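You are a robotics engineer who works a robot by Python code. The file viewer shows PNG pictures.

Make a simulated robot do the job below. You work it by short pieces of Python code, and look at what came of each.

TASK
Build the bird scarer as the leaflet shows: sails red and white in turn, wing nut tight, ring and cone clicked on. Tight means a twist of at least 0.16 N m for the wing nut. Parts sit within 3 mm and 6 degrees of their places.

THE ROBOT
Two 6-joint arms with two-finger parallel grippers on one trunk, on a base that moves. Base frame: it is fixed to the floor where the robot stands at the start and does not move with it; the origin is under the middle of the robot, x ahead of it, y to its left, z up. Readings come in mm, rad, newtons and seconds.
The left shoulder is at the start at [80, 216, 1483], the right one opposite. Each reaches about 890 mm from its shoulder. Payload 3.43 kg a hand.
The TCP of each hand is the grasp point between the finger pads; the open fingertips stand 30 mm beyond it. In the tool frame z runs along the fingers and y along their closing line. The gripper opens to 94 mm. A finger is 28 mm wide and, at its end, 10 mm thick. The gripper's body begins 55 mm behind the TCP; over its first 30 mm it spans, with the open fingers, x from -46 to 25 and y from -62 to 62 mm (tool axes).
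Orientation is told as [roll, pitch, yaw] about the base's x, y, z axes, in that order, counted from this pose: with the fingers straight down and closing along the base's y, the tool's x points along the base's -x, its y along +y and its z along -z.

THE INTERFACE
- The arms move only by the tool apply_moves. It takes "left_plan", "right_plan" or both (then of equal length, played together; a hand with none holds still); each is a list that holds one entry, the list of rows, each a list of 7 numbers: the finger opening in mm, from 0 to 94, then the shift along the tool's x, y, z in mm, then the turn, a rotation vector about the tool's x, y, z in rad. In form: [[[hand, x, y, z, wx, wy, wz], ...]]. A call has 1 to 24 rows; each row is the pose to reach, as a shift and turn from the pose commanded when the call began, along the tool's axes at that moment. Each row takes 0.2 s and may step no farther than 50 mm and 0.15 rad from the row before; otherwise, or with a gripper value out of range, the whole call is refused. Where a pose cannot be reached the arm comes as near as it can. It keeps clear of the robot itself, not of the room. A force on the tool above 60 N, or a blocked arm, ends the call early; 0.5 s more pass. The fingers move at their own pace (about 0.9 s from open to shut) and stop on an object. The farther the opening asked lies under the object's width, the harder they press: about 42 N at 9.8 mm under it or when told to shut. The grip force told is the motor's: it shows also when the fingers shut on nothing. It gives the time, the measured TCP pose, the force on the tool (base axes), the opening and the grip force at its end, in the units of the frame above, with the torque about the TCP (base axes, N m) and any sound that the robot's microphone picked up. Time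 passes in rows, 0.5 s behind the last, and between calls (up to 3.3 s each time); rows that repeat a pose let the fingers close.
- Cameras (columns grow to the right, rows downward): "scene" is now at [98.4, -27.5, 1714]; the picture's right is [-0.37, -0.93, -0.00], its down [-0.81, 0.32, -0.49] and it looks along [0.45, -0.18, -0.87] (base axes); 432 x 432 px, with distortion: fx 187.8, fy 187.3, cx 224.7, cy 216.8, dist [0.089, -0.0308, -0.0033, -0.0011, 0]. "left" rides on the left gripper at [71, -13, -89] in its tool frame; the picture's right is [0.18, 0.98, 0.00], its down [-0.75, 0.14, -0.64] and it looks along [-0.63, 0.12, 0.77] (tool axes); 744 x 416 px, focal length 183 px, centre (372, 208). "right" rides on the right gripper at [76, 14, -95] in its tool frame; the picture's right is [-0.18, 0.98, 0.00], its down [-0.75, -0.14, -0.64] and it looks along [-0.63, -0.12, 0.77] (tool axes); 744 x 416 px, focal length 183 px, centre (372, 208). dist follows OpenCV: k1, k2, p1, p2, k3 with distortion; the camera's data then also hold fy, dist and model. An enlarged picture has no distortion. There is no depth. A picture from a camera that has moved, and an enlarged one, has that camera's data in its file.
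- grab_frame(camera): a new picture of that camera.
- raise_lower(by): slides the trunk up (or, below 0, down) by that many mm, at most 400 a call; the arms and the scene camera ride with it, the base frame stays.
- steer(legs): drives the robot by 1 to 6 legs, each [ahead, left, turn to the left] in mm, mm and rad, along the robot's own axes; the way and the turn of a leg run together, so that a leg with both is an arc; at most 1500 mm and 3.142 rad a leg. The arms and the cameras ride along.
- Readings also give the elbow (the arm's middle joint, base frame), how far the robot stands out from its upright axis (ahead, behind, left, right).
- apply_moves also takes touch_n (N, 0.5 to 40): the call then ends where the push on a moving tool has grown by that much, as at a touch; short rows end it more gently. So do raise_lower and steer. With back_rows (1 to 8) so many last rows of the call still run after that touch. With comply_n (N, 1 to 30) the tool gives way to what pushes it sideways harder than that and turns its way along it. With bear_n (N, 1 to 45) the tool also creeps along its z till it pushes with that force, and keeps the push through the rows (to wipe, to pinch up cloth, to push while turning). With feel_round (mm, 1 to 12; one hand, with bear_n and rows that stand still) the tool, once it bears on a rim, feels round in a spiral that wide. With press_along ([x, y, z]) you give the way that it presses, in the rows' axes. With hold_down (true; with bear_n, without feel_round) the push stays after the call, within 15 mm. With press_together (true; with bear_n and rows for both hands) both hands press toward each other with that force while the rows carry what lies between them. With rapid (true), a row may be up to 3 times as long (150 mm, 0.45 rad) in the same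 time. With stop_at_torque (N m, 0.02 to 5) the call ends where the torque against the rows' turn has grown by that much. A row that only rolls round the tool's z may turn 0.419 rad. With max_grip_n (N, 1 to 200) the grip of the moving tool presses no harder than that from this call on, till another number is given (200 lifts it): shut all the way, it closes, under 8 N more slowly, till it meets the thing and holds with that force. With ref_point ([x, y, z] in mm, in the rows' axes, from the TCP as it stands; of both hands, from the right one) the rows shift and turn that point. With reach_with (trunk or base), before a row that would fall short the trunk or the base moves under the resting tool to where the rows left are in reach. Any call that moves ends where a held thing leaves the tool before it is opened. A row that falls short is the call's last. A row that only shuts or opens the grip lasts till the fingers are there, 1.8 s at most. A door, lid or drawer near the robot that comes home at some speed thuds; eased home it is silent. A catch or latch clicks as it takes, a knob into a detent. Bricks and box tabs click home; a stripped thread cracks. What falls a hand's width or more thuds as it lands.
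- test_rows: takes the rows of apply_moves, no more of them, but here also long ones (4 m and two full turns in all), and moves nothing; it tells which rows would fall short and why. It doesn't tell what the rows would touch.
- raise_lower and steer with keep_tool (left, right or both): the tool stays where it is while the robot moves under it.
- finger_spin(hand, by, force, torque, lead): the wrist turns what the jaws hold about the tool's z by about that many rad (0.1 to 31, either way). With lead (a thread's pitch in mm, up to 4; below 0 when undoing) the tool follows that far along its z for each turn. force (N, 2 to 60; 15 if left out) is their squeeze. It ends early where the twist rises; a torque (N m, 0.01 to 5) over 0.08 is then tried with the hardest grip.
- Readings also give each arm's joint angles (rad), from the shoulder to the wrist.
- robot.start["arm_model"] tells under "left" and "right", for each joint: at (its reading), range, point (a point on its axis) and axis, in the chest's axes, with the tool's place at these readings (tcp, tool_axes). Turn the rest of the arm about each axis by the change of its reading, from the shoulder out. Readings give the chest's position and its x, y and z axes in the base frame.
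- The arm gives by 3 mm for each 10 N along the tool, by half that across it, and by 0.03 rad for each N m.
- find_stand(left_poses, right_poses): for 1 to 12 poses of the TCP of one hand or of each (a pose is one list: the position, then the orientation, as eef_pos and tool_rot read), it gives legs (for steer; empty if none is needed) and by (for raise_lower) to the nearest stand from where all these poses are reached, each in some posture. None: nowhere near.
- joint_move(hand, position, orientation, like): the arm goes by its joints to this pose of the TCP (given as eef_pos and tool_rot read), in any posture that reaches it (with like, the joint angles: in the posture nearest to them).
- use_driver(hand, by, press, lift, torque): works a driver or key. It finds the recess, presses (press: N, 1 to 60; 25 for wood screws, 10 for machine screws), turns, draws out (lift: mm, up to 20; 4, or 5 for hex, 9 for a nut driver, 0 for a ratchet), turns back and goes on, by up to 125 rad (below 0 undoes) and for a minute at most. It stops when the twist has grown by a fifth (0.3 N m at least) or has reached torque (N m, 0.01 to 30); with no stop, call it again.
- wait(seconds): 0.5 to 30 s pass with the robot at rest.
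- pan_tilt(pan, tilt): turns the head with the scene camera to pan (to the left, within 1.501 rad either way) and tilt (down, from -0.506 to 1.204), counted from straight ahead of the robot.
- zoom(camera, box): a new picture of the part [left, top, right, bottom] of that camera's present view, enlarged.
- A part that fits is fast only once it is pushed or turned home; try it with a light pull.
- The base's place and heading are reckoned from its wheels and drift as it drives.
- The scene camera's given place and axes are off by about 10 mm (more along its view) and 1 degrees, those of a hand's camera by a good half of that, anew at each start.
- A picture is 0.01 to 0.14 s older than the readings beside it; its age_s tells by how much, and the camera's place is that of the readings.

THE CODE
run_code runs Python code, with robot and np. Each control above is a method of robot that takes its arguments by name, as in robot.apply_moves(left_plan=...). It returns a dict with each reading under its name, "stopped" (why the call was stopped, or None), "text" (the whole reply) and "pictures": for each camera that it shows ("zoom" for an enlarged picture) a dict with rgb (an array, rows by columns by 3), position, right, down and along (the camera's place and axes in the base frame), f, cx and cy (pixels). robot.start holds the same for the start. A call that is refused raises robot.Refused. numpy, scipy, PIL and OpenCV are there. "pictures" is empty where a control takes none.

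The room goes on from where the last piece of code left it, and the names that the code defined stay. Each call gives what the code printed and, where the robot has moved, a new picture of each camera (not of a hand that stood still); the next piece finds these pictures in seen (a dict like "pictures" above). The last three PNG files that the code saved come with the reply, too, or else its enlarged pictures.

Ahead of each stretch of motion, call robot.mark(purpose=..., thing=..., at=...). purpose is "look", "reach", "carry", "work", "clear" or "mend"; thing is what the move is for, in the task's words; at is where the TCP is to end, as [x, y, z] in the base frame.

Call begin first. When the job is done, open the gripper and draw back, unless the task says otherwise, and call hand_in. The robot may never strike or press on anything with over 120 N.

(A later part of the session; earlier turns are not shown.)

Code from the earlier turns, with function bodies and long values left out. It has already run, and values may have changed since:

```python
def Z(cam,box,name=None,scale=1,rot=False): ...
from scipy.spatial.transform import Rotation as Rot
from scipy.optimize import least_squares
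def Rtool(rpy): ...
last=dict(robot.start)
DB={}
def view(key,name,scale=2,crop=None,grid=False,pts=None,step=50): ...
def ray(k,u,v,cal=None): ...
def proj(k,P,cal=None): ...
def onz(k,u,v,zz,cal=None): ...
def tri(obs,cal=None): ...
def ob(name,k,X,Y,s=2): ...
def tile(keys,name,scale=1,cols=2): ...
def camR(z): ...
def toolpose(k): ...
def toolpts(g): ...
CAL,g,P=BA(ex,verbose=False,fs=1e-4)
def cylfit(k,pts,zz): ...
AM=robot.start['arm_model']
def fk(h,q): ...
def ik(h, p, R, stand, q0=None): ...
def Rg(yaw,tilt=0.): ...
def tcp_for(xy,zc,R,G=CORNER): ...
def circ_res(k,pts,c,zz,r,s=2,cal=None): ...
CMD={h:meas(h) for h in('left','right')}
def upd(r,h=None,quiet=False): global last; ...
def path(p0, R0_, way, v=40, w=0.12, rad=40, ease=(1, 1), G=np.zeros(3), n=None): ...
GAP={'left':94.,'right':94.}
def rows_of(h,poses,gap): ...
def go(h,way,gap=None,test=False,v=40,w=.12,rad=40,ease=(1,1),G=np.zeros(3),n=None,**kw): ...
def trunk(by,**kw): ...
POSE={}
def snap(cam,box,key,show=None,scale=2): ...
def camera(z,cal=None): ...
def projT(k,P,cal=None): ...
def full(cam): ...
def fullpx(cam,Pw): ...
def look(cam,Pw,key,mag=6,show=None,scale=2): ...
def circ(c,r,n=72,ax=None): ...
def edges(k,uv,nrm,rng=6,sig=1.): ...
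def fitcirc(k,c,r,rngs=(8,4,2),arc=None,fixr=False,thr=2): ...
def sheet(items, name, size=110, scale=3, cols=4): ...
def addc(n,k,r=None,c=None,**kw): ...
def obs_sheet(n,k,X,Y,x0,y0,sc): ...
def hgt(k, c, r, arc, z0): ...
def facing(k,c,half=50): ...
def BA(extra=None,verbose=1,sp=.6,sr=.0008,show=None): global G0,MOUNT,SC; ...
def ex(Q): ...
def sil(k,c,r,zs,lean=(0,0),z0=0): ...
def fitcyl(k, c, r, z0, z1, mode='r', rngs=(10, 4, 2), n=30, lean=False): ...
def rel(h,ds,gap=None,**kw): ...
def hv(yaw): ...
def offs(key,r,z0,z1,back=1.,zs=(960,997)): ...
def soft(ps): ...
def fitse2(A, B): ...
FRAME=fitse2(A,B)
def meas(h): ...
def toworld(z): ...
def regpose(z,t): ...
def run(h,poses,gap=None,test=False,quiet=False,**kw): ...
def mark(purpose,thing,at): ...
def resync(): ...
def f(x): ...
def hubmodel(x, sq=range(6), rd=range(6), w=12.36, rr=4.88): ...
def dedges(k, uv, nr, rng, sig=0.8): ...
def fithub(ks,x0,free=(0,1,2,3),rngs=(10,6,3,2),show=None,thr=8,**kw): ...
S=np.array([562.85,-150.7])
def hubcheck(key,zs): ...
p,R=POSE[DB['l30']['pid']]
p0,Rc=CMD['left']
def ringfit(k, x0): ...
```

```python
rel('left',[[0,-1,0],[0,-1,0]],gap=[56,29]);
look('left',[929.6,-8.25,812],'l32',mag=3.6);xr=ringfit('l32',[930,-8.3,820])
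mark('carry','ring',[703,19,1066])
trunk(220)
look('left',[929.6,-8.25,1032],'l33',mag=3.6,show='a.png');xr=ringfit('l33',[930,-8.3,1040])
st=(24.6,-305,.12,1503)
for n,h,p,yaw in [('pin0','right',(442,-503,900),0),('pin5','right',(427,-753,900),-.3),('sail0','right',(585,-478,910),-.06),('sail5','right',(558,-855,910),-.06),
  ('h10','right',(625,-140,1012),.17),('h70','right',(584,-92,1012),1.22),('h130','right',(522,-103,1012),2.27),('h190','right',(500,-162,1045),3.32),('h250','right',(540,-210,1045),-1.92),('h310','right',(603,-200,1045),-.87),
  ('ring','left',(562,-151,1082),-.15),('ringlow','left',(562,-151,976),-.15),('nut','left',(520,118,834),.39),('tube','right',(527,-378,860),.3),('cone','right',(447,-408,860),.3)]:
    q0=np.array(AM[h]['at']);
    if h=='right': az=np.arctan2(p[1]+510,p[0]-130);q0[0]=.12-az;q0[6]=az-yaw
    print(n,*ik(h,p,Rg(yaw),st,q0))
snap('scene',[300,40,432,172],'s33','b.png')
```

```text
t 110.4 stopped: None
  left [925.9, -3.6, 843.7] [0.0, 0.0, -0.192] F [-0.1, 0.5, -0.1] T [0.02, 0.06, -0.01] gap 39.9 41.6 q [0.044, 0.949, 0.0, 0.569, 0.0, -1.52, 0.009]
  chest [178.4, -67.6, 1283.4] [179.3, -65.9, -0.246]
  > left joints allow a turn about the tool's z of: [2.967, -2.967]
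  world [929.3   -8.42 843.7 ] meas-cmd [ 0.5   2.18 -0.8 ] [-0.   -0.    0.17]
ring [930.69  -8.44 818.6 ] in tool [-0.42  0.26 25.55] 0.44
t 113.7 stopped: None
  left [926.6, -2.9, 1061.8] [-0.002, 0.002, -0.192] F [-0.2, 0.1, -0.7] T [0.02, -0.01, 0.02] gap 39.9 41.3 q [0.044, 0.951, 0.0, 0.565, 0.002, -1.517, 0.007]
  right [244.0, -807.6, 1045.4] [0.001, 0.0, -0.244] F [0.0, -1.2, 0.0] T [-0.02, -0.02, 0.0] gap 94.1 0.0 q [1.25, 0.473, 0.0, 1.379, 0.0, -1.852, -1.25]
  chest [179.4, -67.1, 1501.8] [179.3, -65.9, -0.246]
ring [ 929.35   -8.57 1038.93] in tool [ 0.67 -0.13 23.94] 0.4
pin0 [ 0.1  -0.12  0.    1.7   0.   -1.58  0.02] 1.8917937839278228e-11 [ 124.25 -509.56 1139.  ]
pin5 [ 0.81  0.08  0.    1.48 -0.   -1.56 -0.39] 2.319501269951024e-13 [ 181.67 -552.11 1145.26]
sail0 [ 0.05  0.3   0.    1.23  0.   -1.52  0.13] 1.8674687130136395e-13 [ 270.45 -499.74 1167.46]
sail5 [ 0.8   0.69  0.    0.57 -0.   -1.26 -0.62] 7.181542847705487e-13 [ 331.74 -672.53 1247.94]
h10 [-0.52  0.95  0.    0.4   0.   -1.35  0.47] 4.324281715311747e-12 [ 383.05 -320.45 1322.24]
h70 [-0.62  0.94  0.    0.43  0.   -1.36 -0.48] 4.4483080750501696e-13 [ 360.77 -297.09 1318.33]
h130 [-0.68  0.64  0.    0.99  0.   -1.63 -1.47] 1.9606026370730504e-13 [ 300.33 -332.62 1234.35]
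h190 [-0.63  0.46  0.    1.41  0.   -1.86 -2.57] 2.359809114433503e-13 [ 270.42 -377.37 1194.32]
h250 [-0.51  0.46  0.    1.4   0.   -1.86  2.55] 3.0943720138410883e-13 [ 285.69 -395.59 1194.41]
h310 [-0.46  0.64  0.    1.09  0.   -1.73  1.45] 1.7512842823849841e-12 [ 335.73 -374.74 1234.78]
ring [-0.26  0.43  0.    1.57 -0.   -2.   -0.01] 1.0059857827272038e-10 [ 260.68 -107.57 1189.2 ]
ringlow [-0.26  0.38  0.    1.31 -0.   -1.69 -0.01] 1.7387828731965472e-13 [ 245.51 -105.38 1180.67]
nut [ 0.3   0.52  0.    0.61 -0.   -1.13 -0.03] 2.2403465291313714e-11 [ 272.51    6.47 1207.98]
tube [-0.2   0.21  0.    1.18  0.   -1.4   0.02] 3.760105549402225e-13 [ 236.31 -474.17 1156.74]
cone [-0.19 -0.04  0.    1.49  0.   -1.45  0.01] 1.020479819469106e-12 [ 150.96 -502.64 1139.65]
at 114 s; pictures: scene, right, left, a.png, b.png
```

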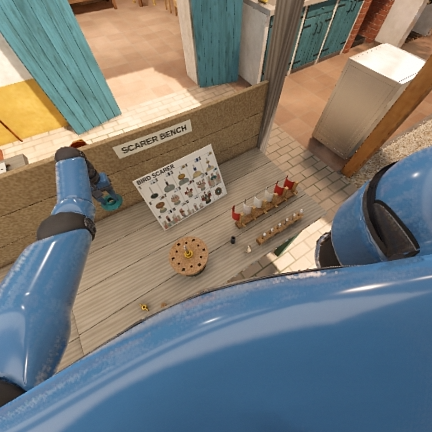

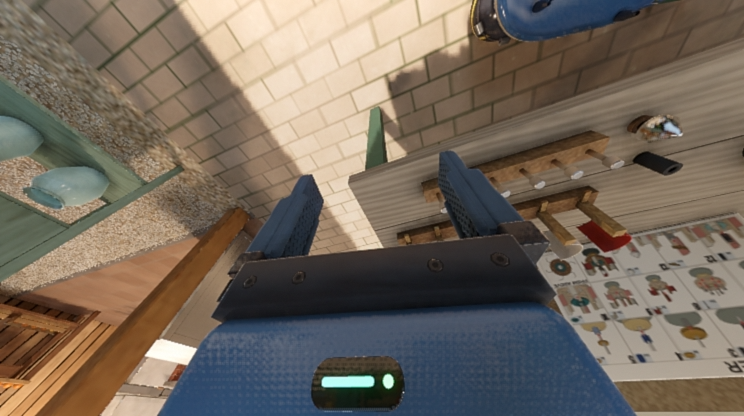

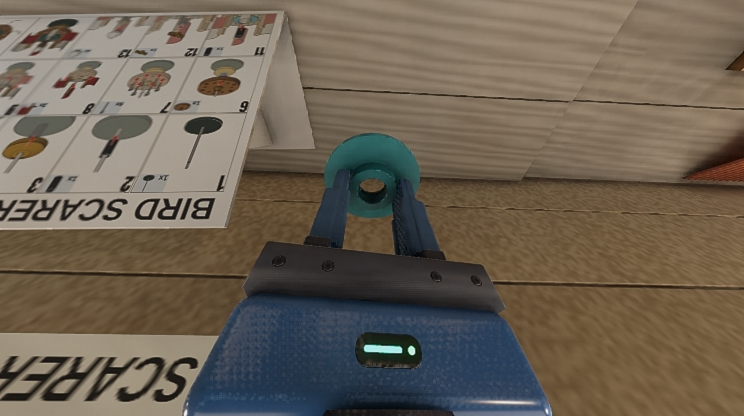

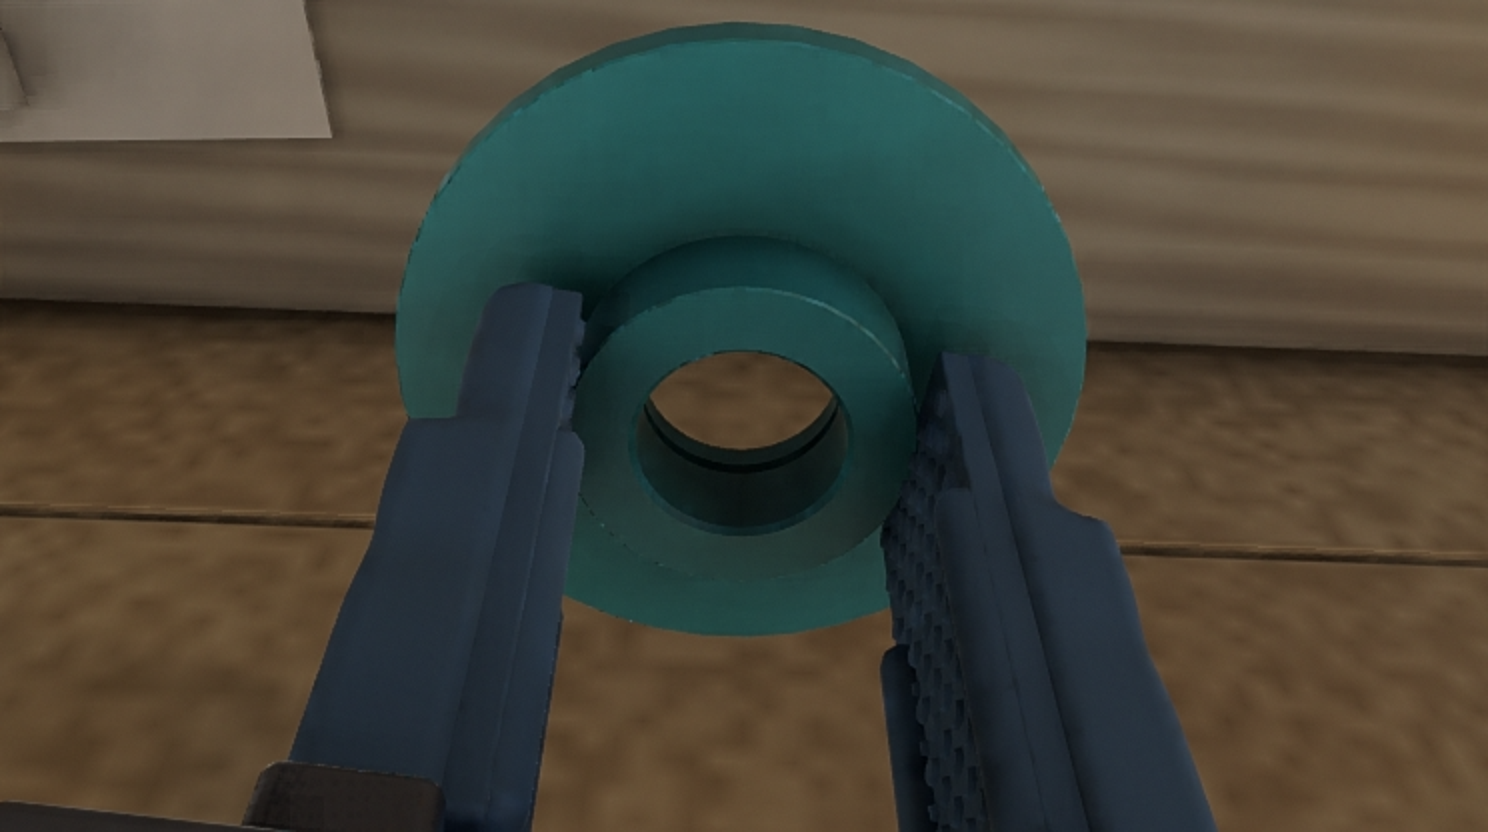

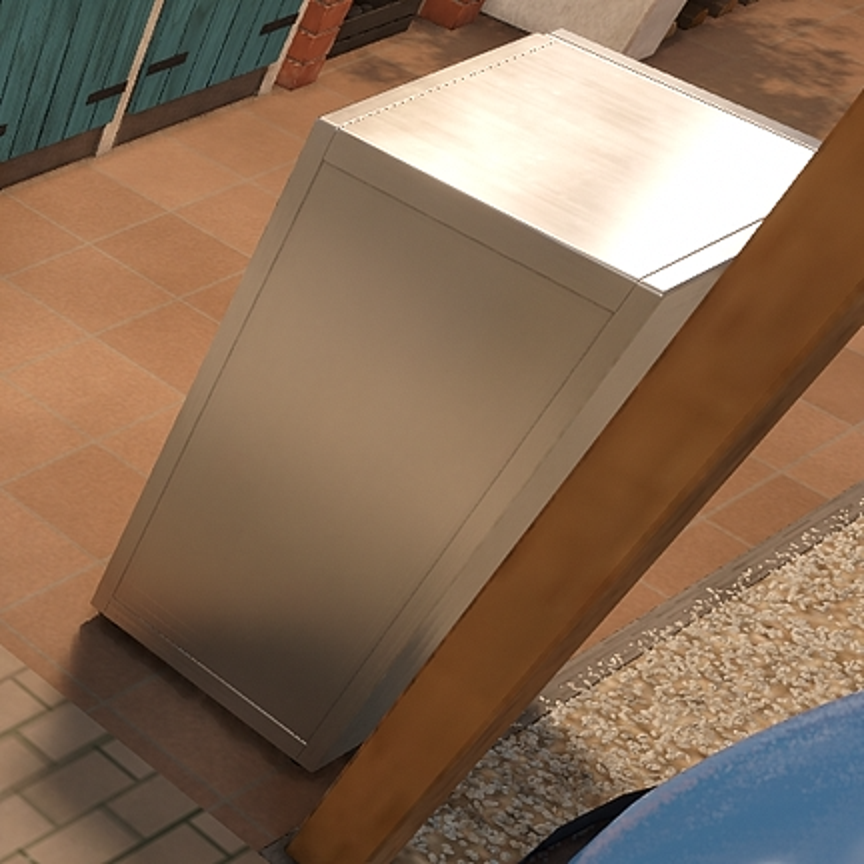

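```python
print('post foot',onz('s33',290/2,850/2,0))
b0=FRAME[0]@np.r_[last['robot x, y, heading'][:2],0]+FRAME[1];h0=last['robot x, y, heading'][2]+np.arctan2(FRAME[0][1,0],FRAME[0][0,0])
th=.145-h0;d=Rot.from_euler('z',-h0).apply(np.array([21.6,-307.8,0])-b0)[:2]
M=np.array([[np.sin(th),-(1-np.cos(th))],[1-np.cos(th),np.sin(th)]])/th;al=np.linalg.solve(M,d);print(al,th)
# landmarks as the scene camera sees them from here
LM2={}
for n,r_ in(('nut',9.25),('tubeRtop',11.87)):
    look('scene',P[n],'s33'+n);LM2[n]=fitcirc('s33'+n,P[n],r_,rngs=(3,2))[0]
look('scene',np.r_[S,935],'s33h');XH=fithub('s33h',np.r_[562.2,-151.2,924.8,np.radians(-50),0,0],free=(0,1,3),rngs=(4,2));print(LM2)
mark('reach','striker pins',[442,-503,900])
r=upd(robot.steer(legs=[[float(al[0]),float(al[1]),float(th)]]))
```

```text
post foot [  687.21 -2193.75     0.  ]
[-148.77 -250.69] 0.3960699880938502
hub [ 562.6  -151.34  924.8 ] ang -49.94 tilt [0. 0.] n 160 med 0.1
{'nut': array([519.77, 117.87, 810.74]), 'tubeRtop': array([ 527.55, -378.66,  849.46])}
t 116.8 stopped: None
  left [688.6, 31.1, 1064.5] [0.001, -0.002, 0.188] F [0.1, 0.0, -0.5] T [0.02, 0.0, -0.01] gap 39.9 42.0 q [0.044, 0.953, 0.0, 0.565, 0.002, -1.518, 0.007]
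  right [354.3, -969.7, 1043.9] [0.001, 0.0, 0.139] F [-0.5, 0.5, 0.0] T [0.0, -0.04, 0.0] gap 94.1 0.1 q [1.25, 0.475, 0.0, 1.379, 0.0, -1.852, -1.25]
  chest [17.4, -308.4, 1502.4] [18.1, -307.9, 0.137]
at 117 s; pictures: scene, right, left, 250_zoom.png, 251_zoom.png, 252_zoom.png
```

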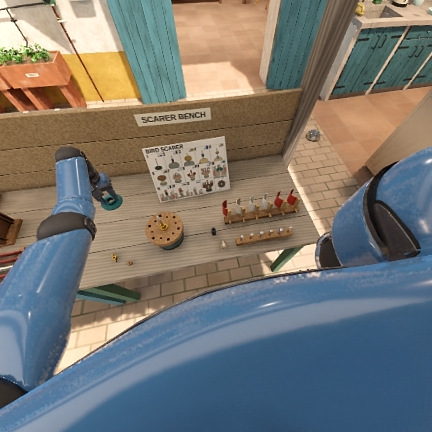

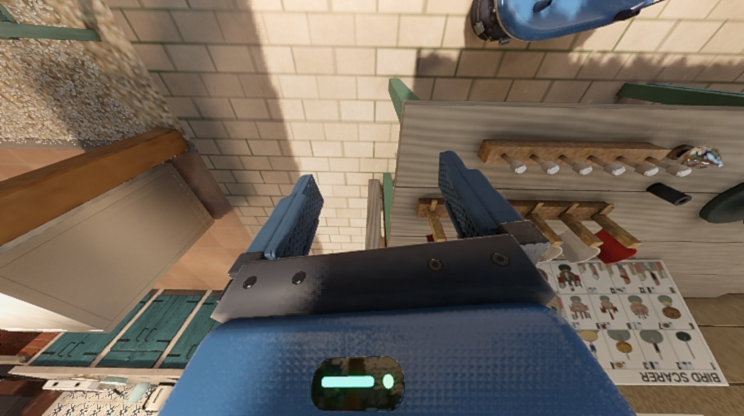

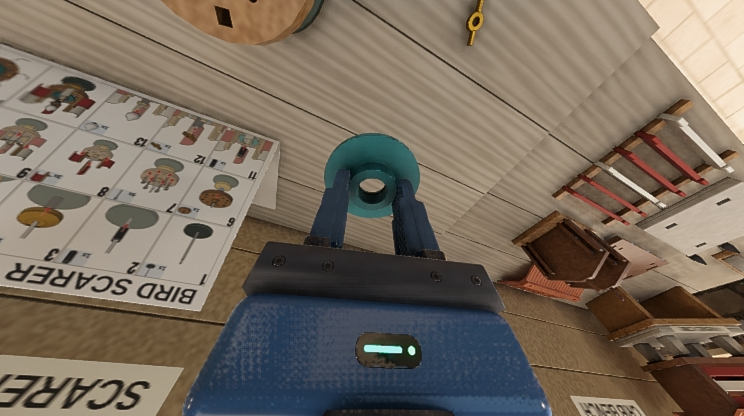

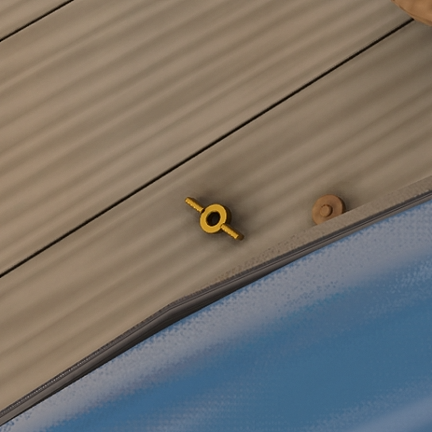

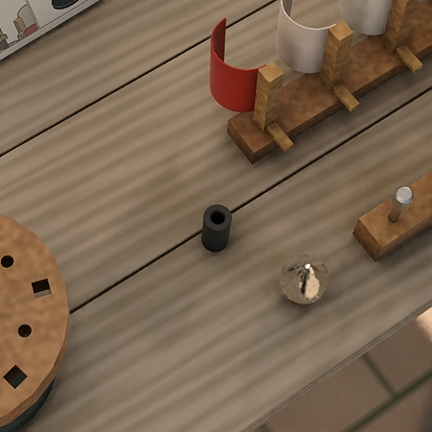

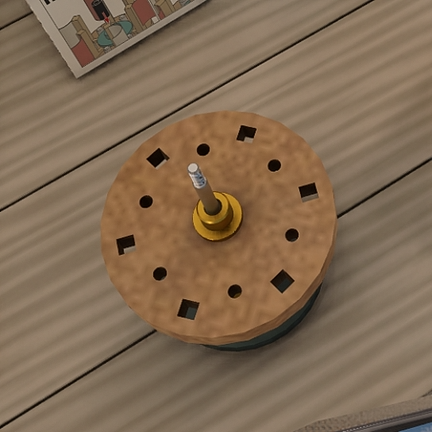

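```python
items=[]
look('scene',np.r_[S,935],'s34h');view('s34h','b.png',pts=proj('s34h',hubmodel(XH)[0]))
for n,r_ in(('nut',9.25),('tubeRtop',11.87),('pin5',8),('pin2',8)):
    k='s34'+n;look('scene',P[n],k);items.append((k,P[n],[circ(P[n],r_),P[n]],n,110))
sheet(items,'a.png')
```

```text
at 117 s; pictures: b.png, a.png
```

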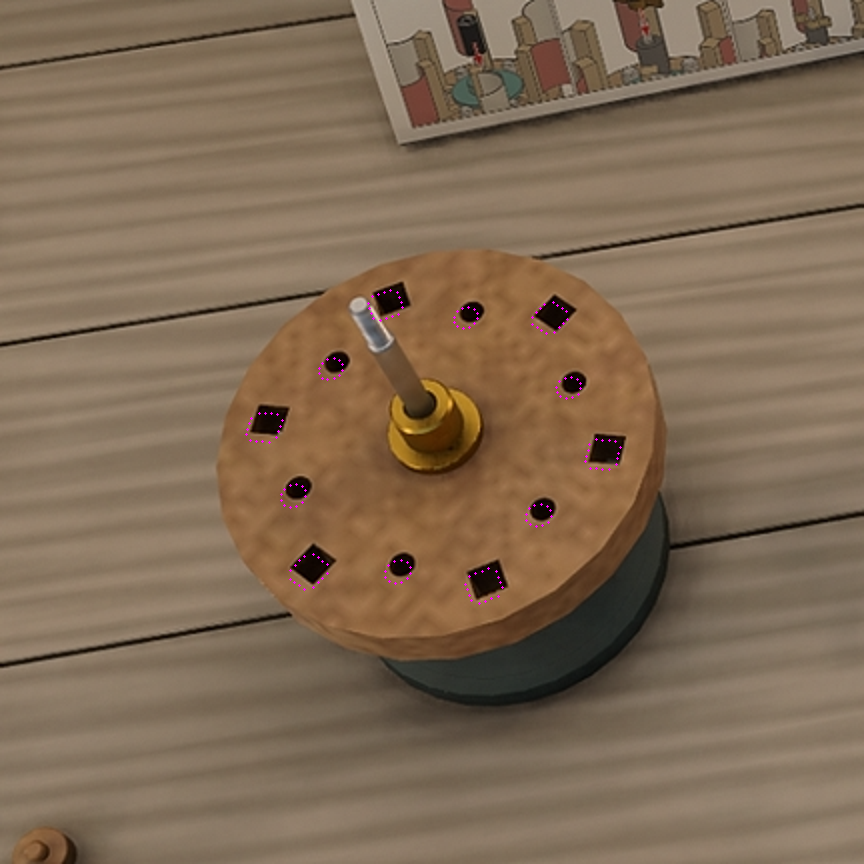

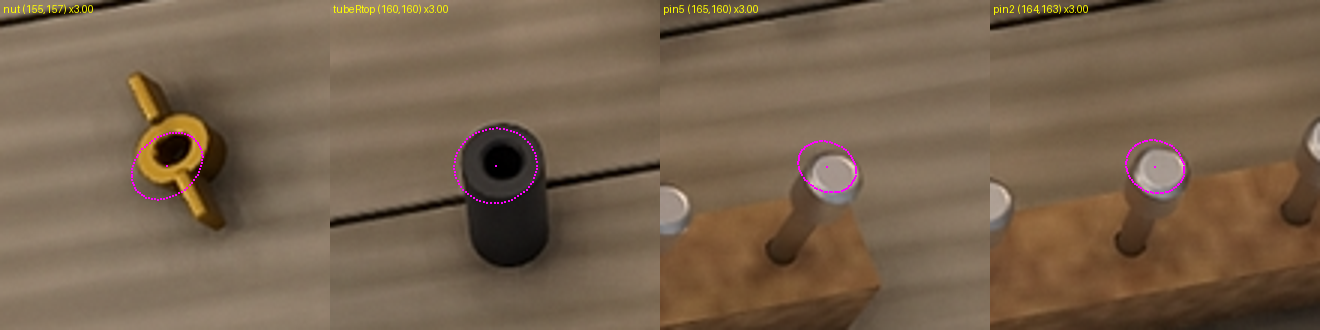

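```python
x=fithub('s34h',XH,free=(0,1,3),rngs=(6,4,2))
n_=fitcirc('s34nut',onz('s34nut',155+172/3,157+149/3,P['nut'][2]),9.25,rngs=(3,2))[0]
t_=fitcirc('s34tubeRtop',onz('s34tubeRtop',160+173/3,160+161/3,P['tubeRtop'][2]),11.87,rngs=(3,2))[0]
p5=onz('s34pin5',165+(833-660)/3,160+173/3,P['pin5'][2])
Rz,t=fitse2([XH[:3],LM2['nut'],LM2['tubeRtop'],P['pin5']],[x[:3],n_,t_,p5])
FRAME=(Rz@FRAME[0],Rz@FRAME[1]+t);resync();print(CMD['left'][0],CMD['right'][0])
P['pin1']=P['pin2']+(P['pin2']-P['pin5'])/3;P['pin0']=P['pin2']+2*(P['pin2']-P['pin5'])/3
look('scene',P['pin2']*.5+P['pin3']*.5,'s35p',mag=6,show='a.png')
snap('right',[495,140,619,210],'r35a','b.png');snap('right',[600,135,744,215],'r35b','c.png')
```

```text
hub [ 565.28 -153.39  924.8 ] ang -50.39 tilt [0. 0.] n 168 med 0.09
th 0.47071871181880215 t [-4.19 -2.78  0.  ] res [[-0.3, -0.2], [0.1, -0.0], [0.3, 0.1], [-0.0, 0.1]]
[ 687.63   30.02 1064.68] [ 356.49 -972.03 1043.79]
at 117 s; pictures: a.png, b.png, c.png
```

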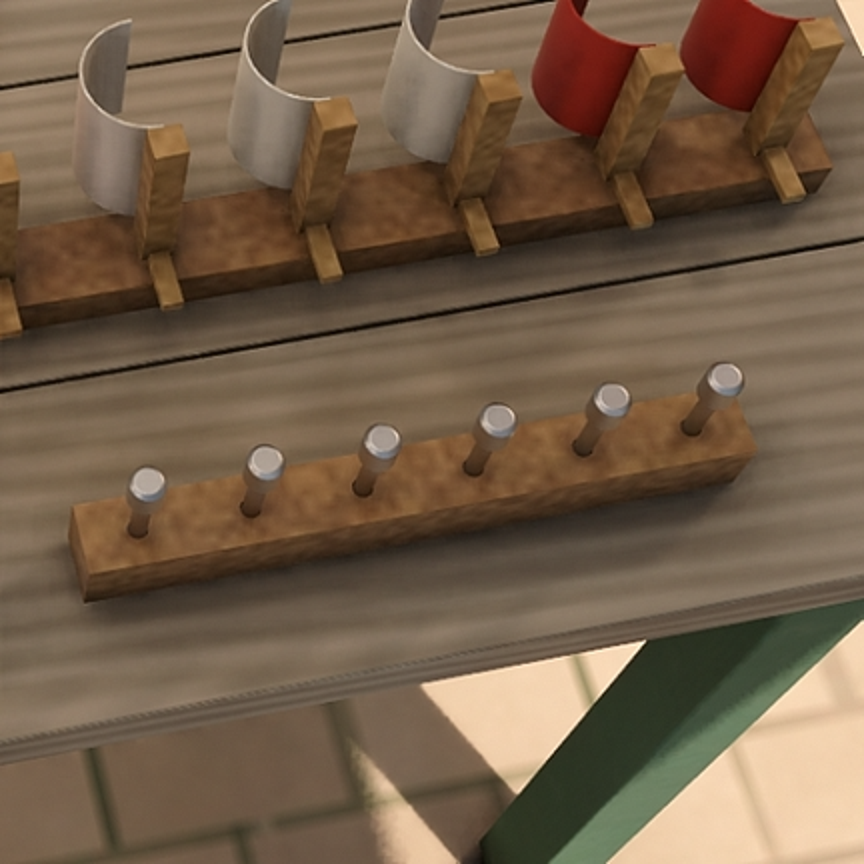

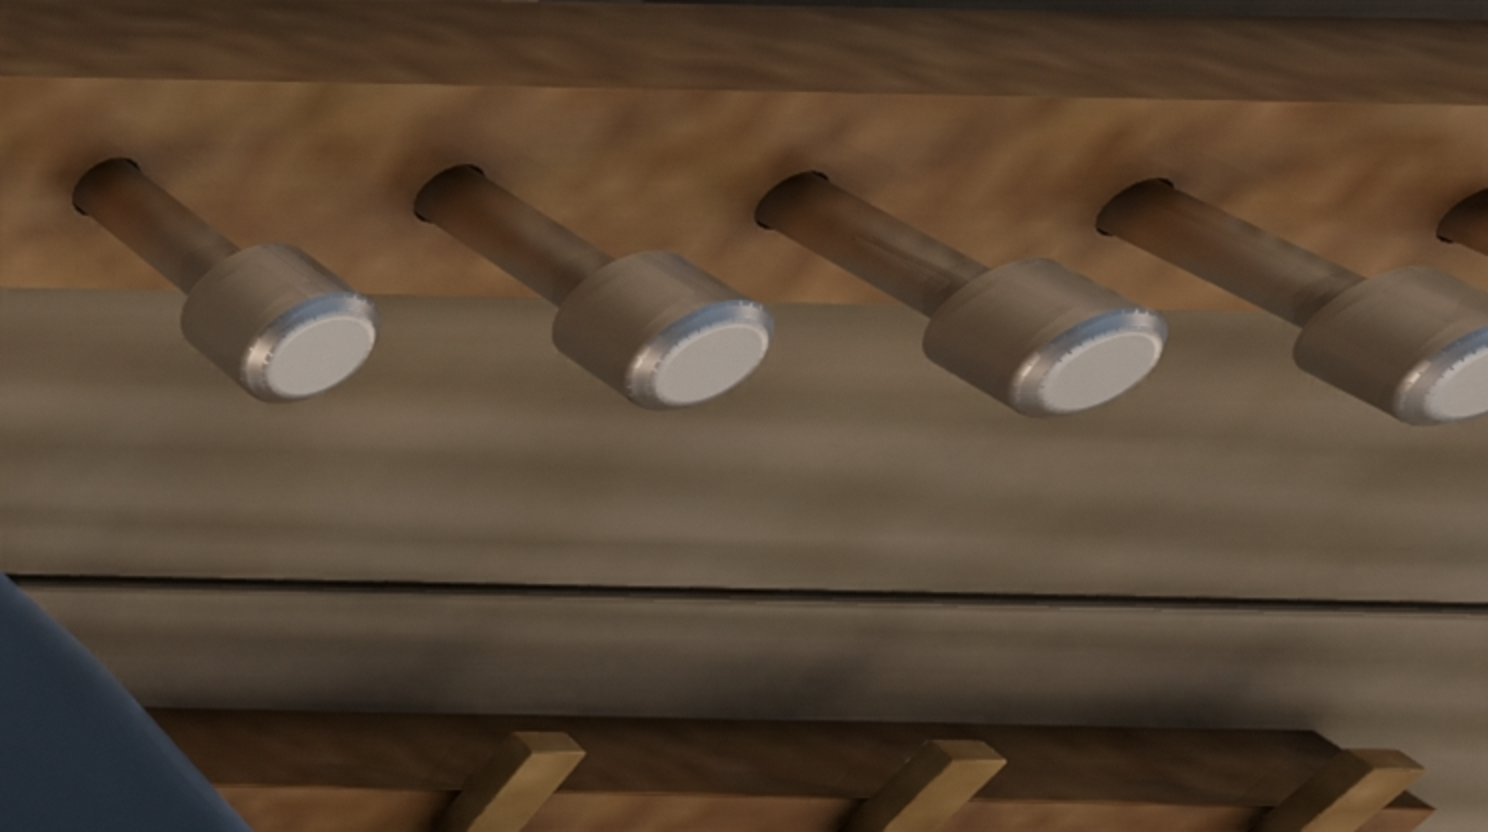

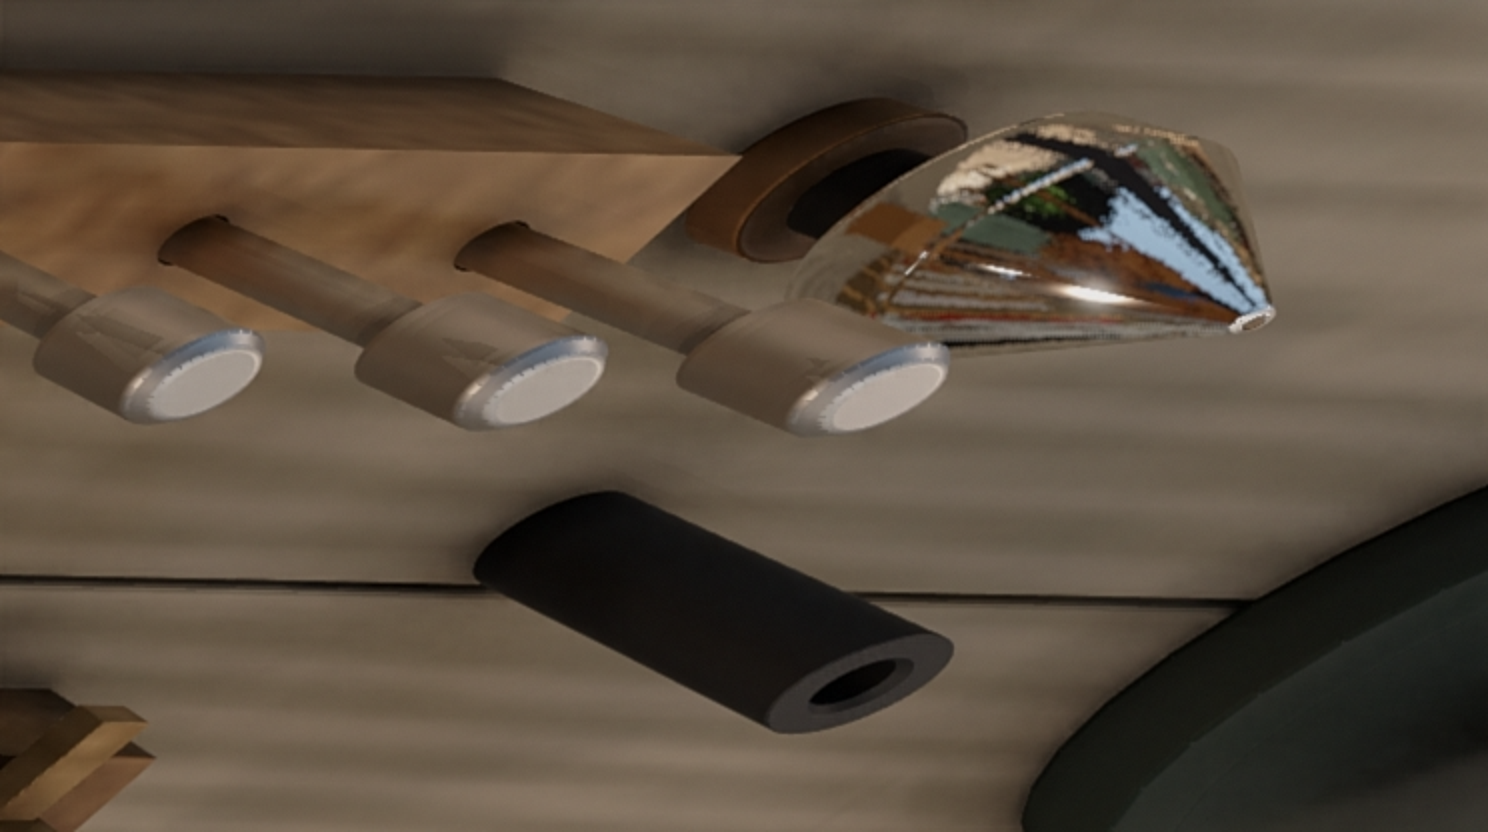

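```python
for i,xy in enumerate([(148,482),(266,459),(382,438),(498,416),(612,397),(725,376)]): ob('pin%d'%i,'s35p',*xy)
for i,xy in((5,(321,356)),(4,(711,364)),(3,(1101,372))): ob('pin%d'%i,'r35a',*xy)
for i,xy in((2,(203,384)),(1,(544,391)),(0,(881,397))): ob('pin%d'%i,'r35b',*xy)
ob('conetip','r35b',1252,321);ob('tubeRtop','r35b',861,682)
def ex(Q):
    r=list((Q['shafttop']-Q['shaftfoot'])[:2]/.3)
    r+=[(Q['pin%d'%i][2]-Q['pin5'][2])/.2 for i in range(5)]
    r+=[(Q['tube1'][2]-Q['tubeLtop'][2])/.1,(Q['tubeRtop'][2]-Q['tubeLtop'][2])/.1,(Q['tubeLtop'][2]-Q['bluetop'][2]-24.8)/.4]
    return r
BA(ex,show=['pin%d'%i for i in range(6)]+['conetip','tubeRtop'])
def run2(pl,gl,pr,gr,test=False,**kw):
    a=rows_of('left',pl,gl);b=rows_of('right',pr,gr)
    if test: print(robot.test_rows(left_plan=[a],right_plan=[b])['text']);return
    r=upd(robot.apply_moves(left_plan=[a],right_plan=[b],**kw))
    CMD['left']=pl[-1];CMD['right']=pr[-1];GAP['left']=a[-1][0];GAP['right']=b[-1][0]
    for h in CMD: print(h,meas(h)[0]-CMD[h][0])
    return r
Rk=Rg(-.06);pin=P['pin5']
pr=soft(path(*CMD['right'],[(pin+[-3,-8,85],Rk),(pin+[0,0,42],Rk)],rad=35))
pl=path(*CMD['left'],[([490,130,1025],Rg(-.3))],n=len(pr));print(len(pl),len(pr))
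run2(pl,29,pr,36,test=True)
mark('reach','striker pin 1',pin+[0,0,17])
run2(pl,29,pr,list(np.linspace(88,36,len(pr)-3))+[36]*3);
look('right',pin-[0,0,15],'r36',mag=4,show='a.png')
```

```text
cost 29.0 138
scene [-2.37  8.2  -5.4 ] [-0.02  1.09  0.62] sd [1.59 2.08 1.14] [0.13 0.09 0.04]
left [ -0.19  -4.13 -22.01] [-0.1  -0.11  0.2 ] sd [0.18 0.42 0.61] [0.07 0.06 0.05]
right [-1.11  0.99  0.83] [-0.23 -0.74 -0.36] sd [0.11 0.42 0.56] [0.08 0.04 0.04]
g [ 13.65  48.07  30.27  24.53  39.59  21.73 -64.14] [  87.95  -16.36 -103.24] [ 74.94  12.68 -95.  ]
('right', 116.8) [ 0.12 -0.36 -0.08] [ 0.01 -0.01 -0.01]
tubeRtop [ 526.88 -378.23  849.6 ] [0.67 0.5  0.56] [0.7 1.  1.1 0.5 0.4]
conetip [ 446.87 -408.47  857.63] [0.67 0.68 0.71] [0.3 0.3 0.2]
pin5 [ 425.86 -752.72  885.7 ] [0.66 0.42 0.67] [0.3 0.2 0.1 0.1]
pin4 [ 428.82 -703.03  885.74] [0.65 0.44 0.69] [0.3 0.7 0.3 0.4]
pin3 [ 431.95 -653.07  885.72] [0.64 0.46 0.68] [0.5 0.4 0.7 0.3]
pin2 [ 434.98 -603.35  885.65] [0.64 0.48 0.67] [0.1 0.4 0.5 0.1]
pin0 [ 440.96 -503.75  885.69] [0.67 0.7  0.68] [0.3 0.1]
pin1 [ 438.04 -553.31  885.72] [0.67 0.65 0.68] [0.4 0.1]
10 10
every row is in reach
t 119.3 stopped: None
  left [490.5, 133.9, 1023.9] [-0.001, -0.001, -0.299] F [-0.3, -0.5, -0.3] T [0.03, 0.03, -0.01] gap 39.9 41.6 q [0.33, 0.353, 0.0, 1.504, 0.002, -1.857, -0.77]
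  right [423.4, -752.1, 927.8] [-0.003, 0.0, -0.064] F [-0.1, 0.3, 0.0] T [0.02, -0.03, -0.02] gap 35.4 0.1 q [0.822, 0.077, 0.0, 1.576, -0.003, -1.653, -0.62]
  chest [17.9, -305.0, 1503.1] [18.2, -307.7, 0.137]
  > left joints allow a turn about the tool's z of: [2.094, -3.665]
  > right joints allow a turn about the tool's z of: [3.491, -2.269]
left [-0.68  2.57 -1.1 ]
right [-0.86 -0.92  0.1 ]
at 119 s; pictures: scene, right, left, a.png
```

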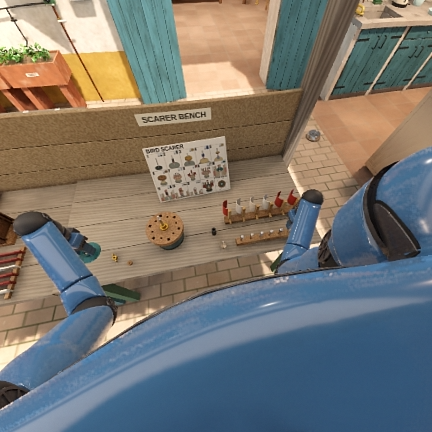

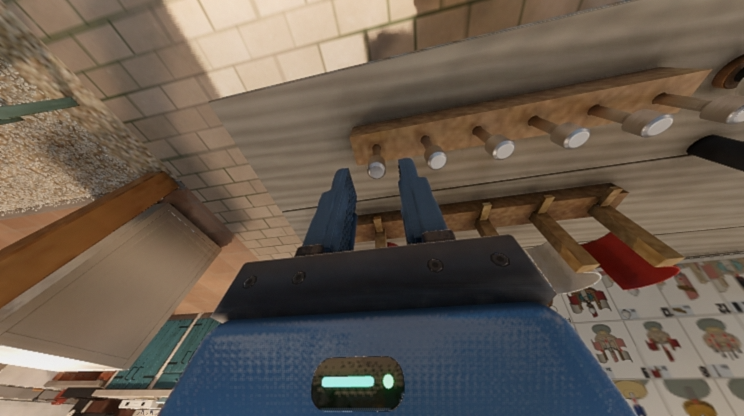

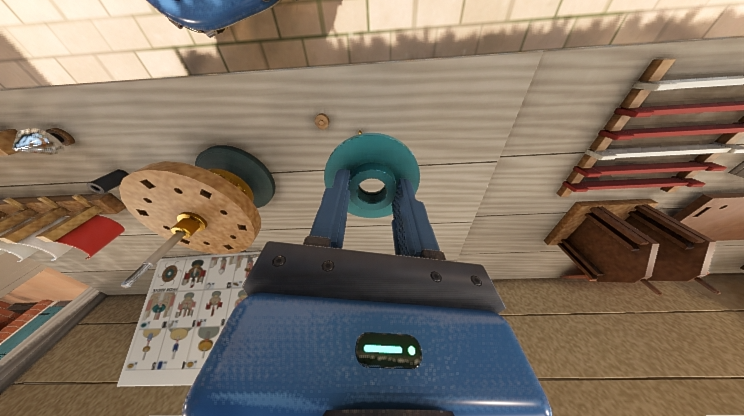

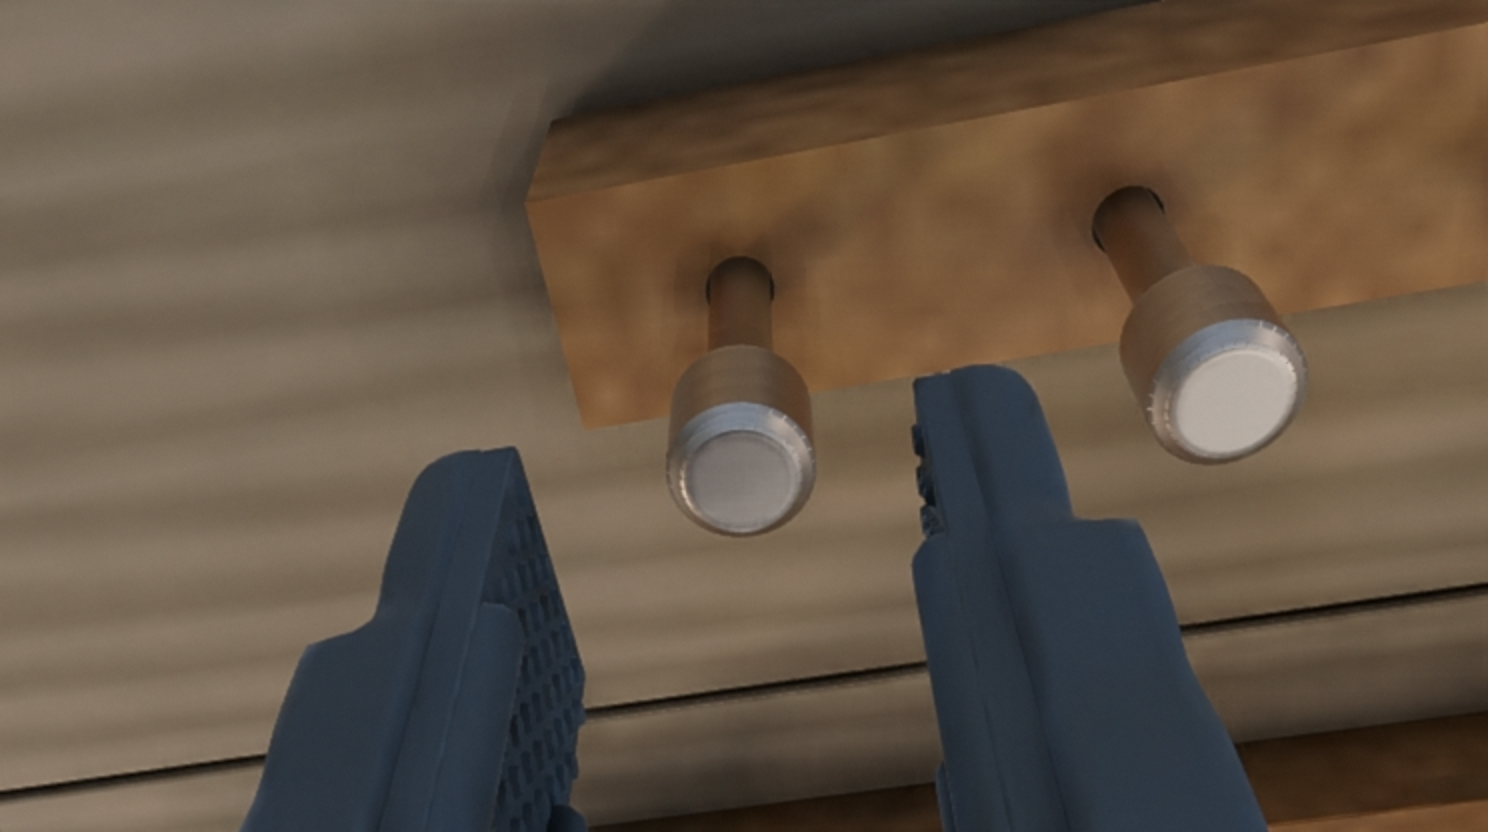

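```python
ob('pin5','r36',741,481);ob('pin4','r36',1233,402)
its=[]
for i in(3,2,1):
    k='r36p%d'%i;look('right',P['pin%d'%i],k);its.append(addc('pin%d'%i,k,r=6.,rngs=(5,3,2)))
look('left',np.r_[S,935],'l36h',mag=4.5);xl=fithub('l36h',XH,free=range(6),rngs=(8,4,2),show='b.png')
look('left',np.r_[S,1025],'l36s');its.append(('l36s',np.r_[S,1029.4],[circ(np.r_[S,1029.4],3)],'shaft',120))
sheet(its,'a.png')
BA(ex,show=['pin%d'%i for i in range(6)])
pin=P['pin5'];print('head',fitcyl('r36',pin,8,871,882)[:4],'shank',fitcyl('r36',pin,4,834,848)[:4])
print('head bottom',hgt('r36',pin,8,facing('r36',pin,60),868))
p,R=POSE[DB['r36']['pid']];print(p,p-CMD['right'][0])
```

```text
pin3 r36p3 [ 431.45 -652.89  885.72] 5.99 0.32
pin2 r36p2 [ 434.84 -603.26  885.65] 6.02 0.37
pin1 r36p1 [ 438.01 -553.52  885.72] 5.99 0.49
hub [ 562.81 -151.2   924.72] ang -49.81 tilt [ 0.   -0.06] n 167 med 0.11
cost 32.0 148
scene [-2.38  8.11 -5.54] [-0.02  1.1   0.62] sd [1.58 2.08 1.06] [0.12 0.09 0.04]
left [ -0.19  -4.1  -22.04] [-0.09 -0.12  0.2 ] sd [0.18 0.42 0.6 ] [0.07 0.06 0.05]
right [-1.11  1.02  0.8 ] [-0.22 -0.74 -0.36] sd [0.11 0.41 0.55] [0.08 0.04 0.04]
g [ 13.65  48.07  30.26  24.54  39.59  21.73 -64.17] [  87.95  -16.36 -103.28] [ 74.93  12.67 -95.04]
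('right', 119.3) [ 0.15 -0.06  0.  ] [ 0.01 -0.    0.01]
pin5 [ 425.7  -752.89  885.8 ] [0.56 0.35 0.65] [0.3 0.7 0.2 0.5 0.8]
pin4 [ 428.73 -702.97  885.82] [0.56 0.36 0.66] [0.2 0.8 0.2 0.2 0.3]
pin3 [ 431.67 -652.95  885.76] [0.55 0.38 0.66] [0.3 0.7 1.  1.1 0.9]
pin2 [ 434.91 -603.34  885.75] [0.56 0.43 0.65] [0.1 0.6 0.4 0.3 0.2]
pin0 [ 440.86 -503.84  885.78] [0.62 0.67 0.66] [0.4 0.1]
pin1 [ 438.05 -553.59  885.85] [0.57 0.56 0.67] [0.2 1.1 0.4]
head (array([ 425.57, -753.45]), np.float64(7.486607226676484), np.float64(0.0), np.float64(0.10590386839177518)) shank (array([ 425.67, -753.02]), np.float64(4.00542218051809), np.float64(0.0), np.float64(0.05855681949130717))
head bottom 870.1361047868709
[ 425.47 -753.4   928.03] [-0.39 -0.68  0.32]
at 119 s; pictures: b.png, a.png
```

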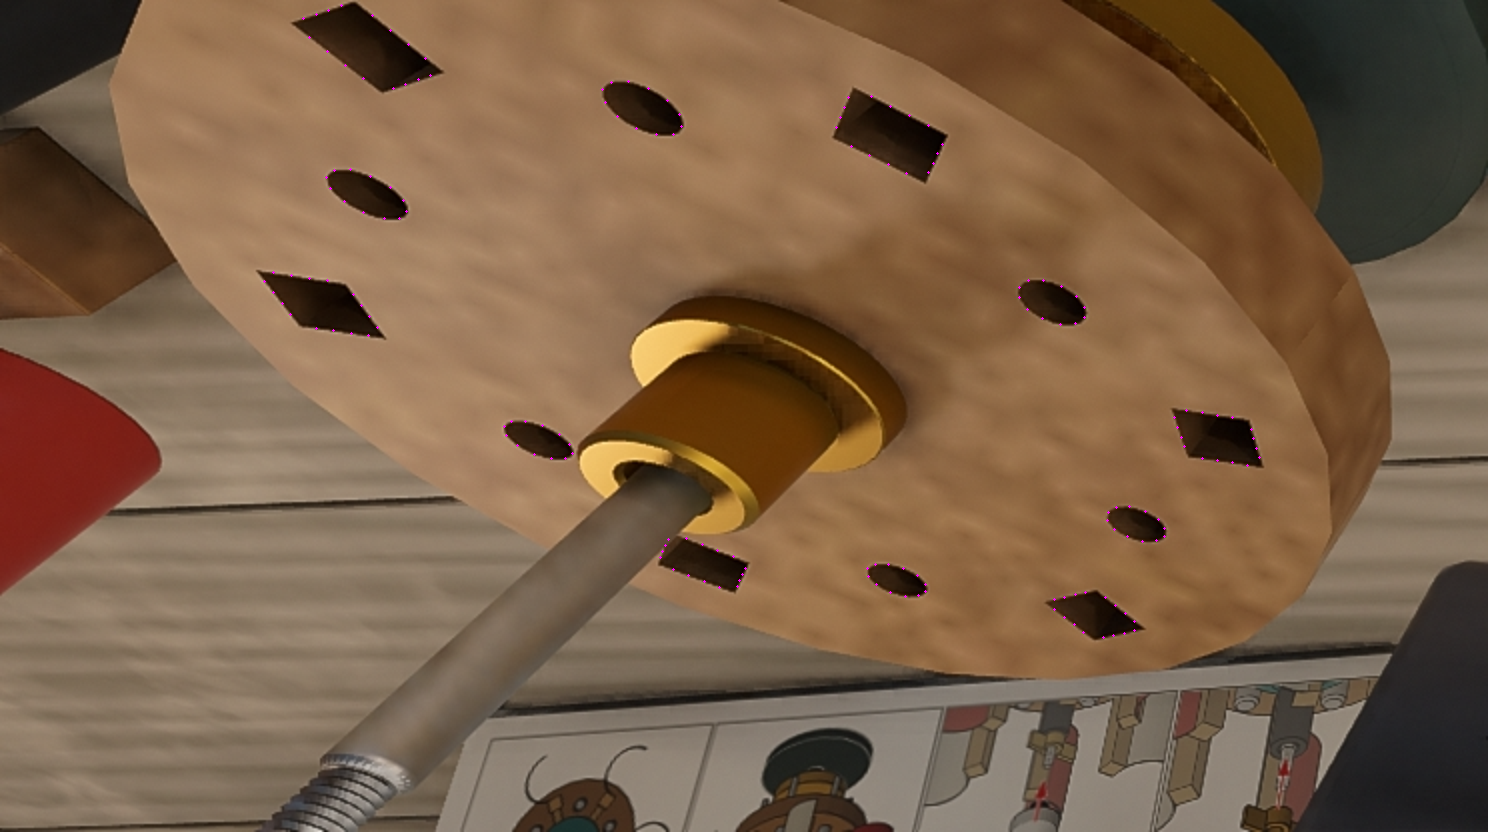

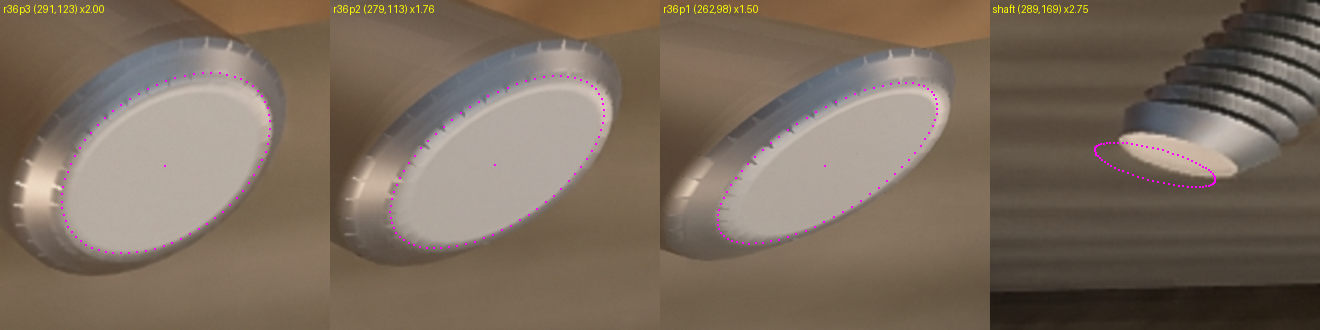

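```python
def hole(x,phi,r):
    # nearest hole to the angle phi (deg); r 56 round, 68 square
    a0=np.degrees(x[3])+(30 if r==56 else 0);a=np.radians(a0+60*np.round((phi-a0)/60));return np.r_[x[:2]+r*np.array([np.cos(a),np.sin(a)]),x[2]],a
XH=np.r_[562.7,-151.25,924.8,np.radians(-49.88),0,0]
def ikcheck(h,ps):
    b=FRAME[0]@np.r_[last['robot x, y, heading'][:2],0]+FRAME[1];st=(b[0],b[1],last['robot x, y, heading'][2]+np.arctan2(FRAME[0][1,0],FRAME[0][0,0]),last['chest position'][2])
    q=np.array(last[h+'_joint angles']);out=[]
    for p,R in ps:
        q,e,el=ik(h,p,R,st,q);out.append(np.r_[q[[0,1,3,5,6]],e])
    out=np.array(out);print('ik max err',out[:,-1].max().round(2),'j6 min',out[:,3].min().round(2),'j7',out[:,4].min().round(2),out[:,4].max().round(2),'elbow',out[:,2].min().round(2));return out
def pin_carry(i,phi,yaw,corr=(0,0,0),test=False):
    pin=P['pin%d'%i];Rc=CMD['right'][1];g=pin+[0,0,18]+corr;Rn=Rg(np.radians(yaw));hl,_=hole(XH,phi,56)
    down=soft(path(*CMD['right'],[(g,Rc)],v=12))
    hov=np.r_[hl[:2],1040]
    way=[(g+[0,0,112],Rc)]+VIA.get(phi,[])+[(hov+[0,0,40],Rn),(hov,Rn)]
    way=[(p,Rn if R is None else R) for p,R in way]
    up=soft(path(g,Rc,way,rad=[28]+[60]*(len(way)-3)+[18],v=44))
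    if test: ikcheck('right',up);return
    mark('reach','striker pin',g);run('right',down+[down[-1]],gap=[36]*len(down)+[4],quiet=True)
    print('grip',last['right_finger_gap'],last['right_gripper_force'],last['right_wrist_force'])
    if not 12<last['right_finger_gap']<16: print('bad grip');return
    look('right',pin-[0,0,30],'rg%d'%i,mag=4)
    mark('carry','striker pin',np.r_[hl[:2],959]);run('right',up,gap=4)
VIA={}
pin_carry(5,-20,0,test=True)
pin_carry(5,-20,0,corr=(.2,.2,-.2))
hl,_=hole(XH,-20,56)
look('right',hl+[0,0,25],'r37',mag=3,show='a.png');look('left',hl+[0,0,15],'l37',show='b.png');look('scene',hl,'s37',show='c.png')
```

```text
ik max err 0.6 j6 min -2.01 j7 -0.62 0.61 elbow 0.86
grip 14.4 42.1 [0.7, 0.3, 0.8]
t 126.6 stopped: None
  right [615.4, -169.2, 1038.6] [-0.001, -0.002, -0.005] F [0.6, 0.2, -0.8] T [-0.02, 0.01, -0.01] gap 14.4 42.4 q [-0.468, 0.757, 0.0, 0.869, 0.0, -1.623, 0.611]
  chest [18.2, -305.0, 1503.1] [18.2, -307.7, 0.137]
  > right joints allow a turn about the tool's z of: [2.269, -3.491]
  world [ 615.17 -170.14 1038.6 ] meas-cmd [-0.19  0.16 -1.4 ] [-0.06 -0.11 -0.11]
at 127 s; pictures: scene, right, a.png, b.png, c.png
```

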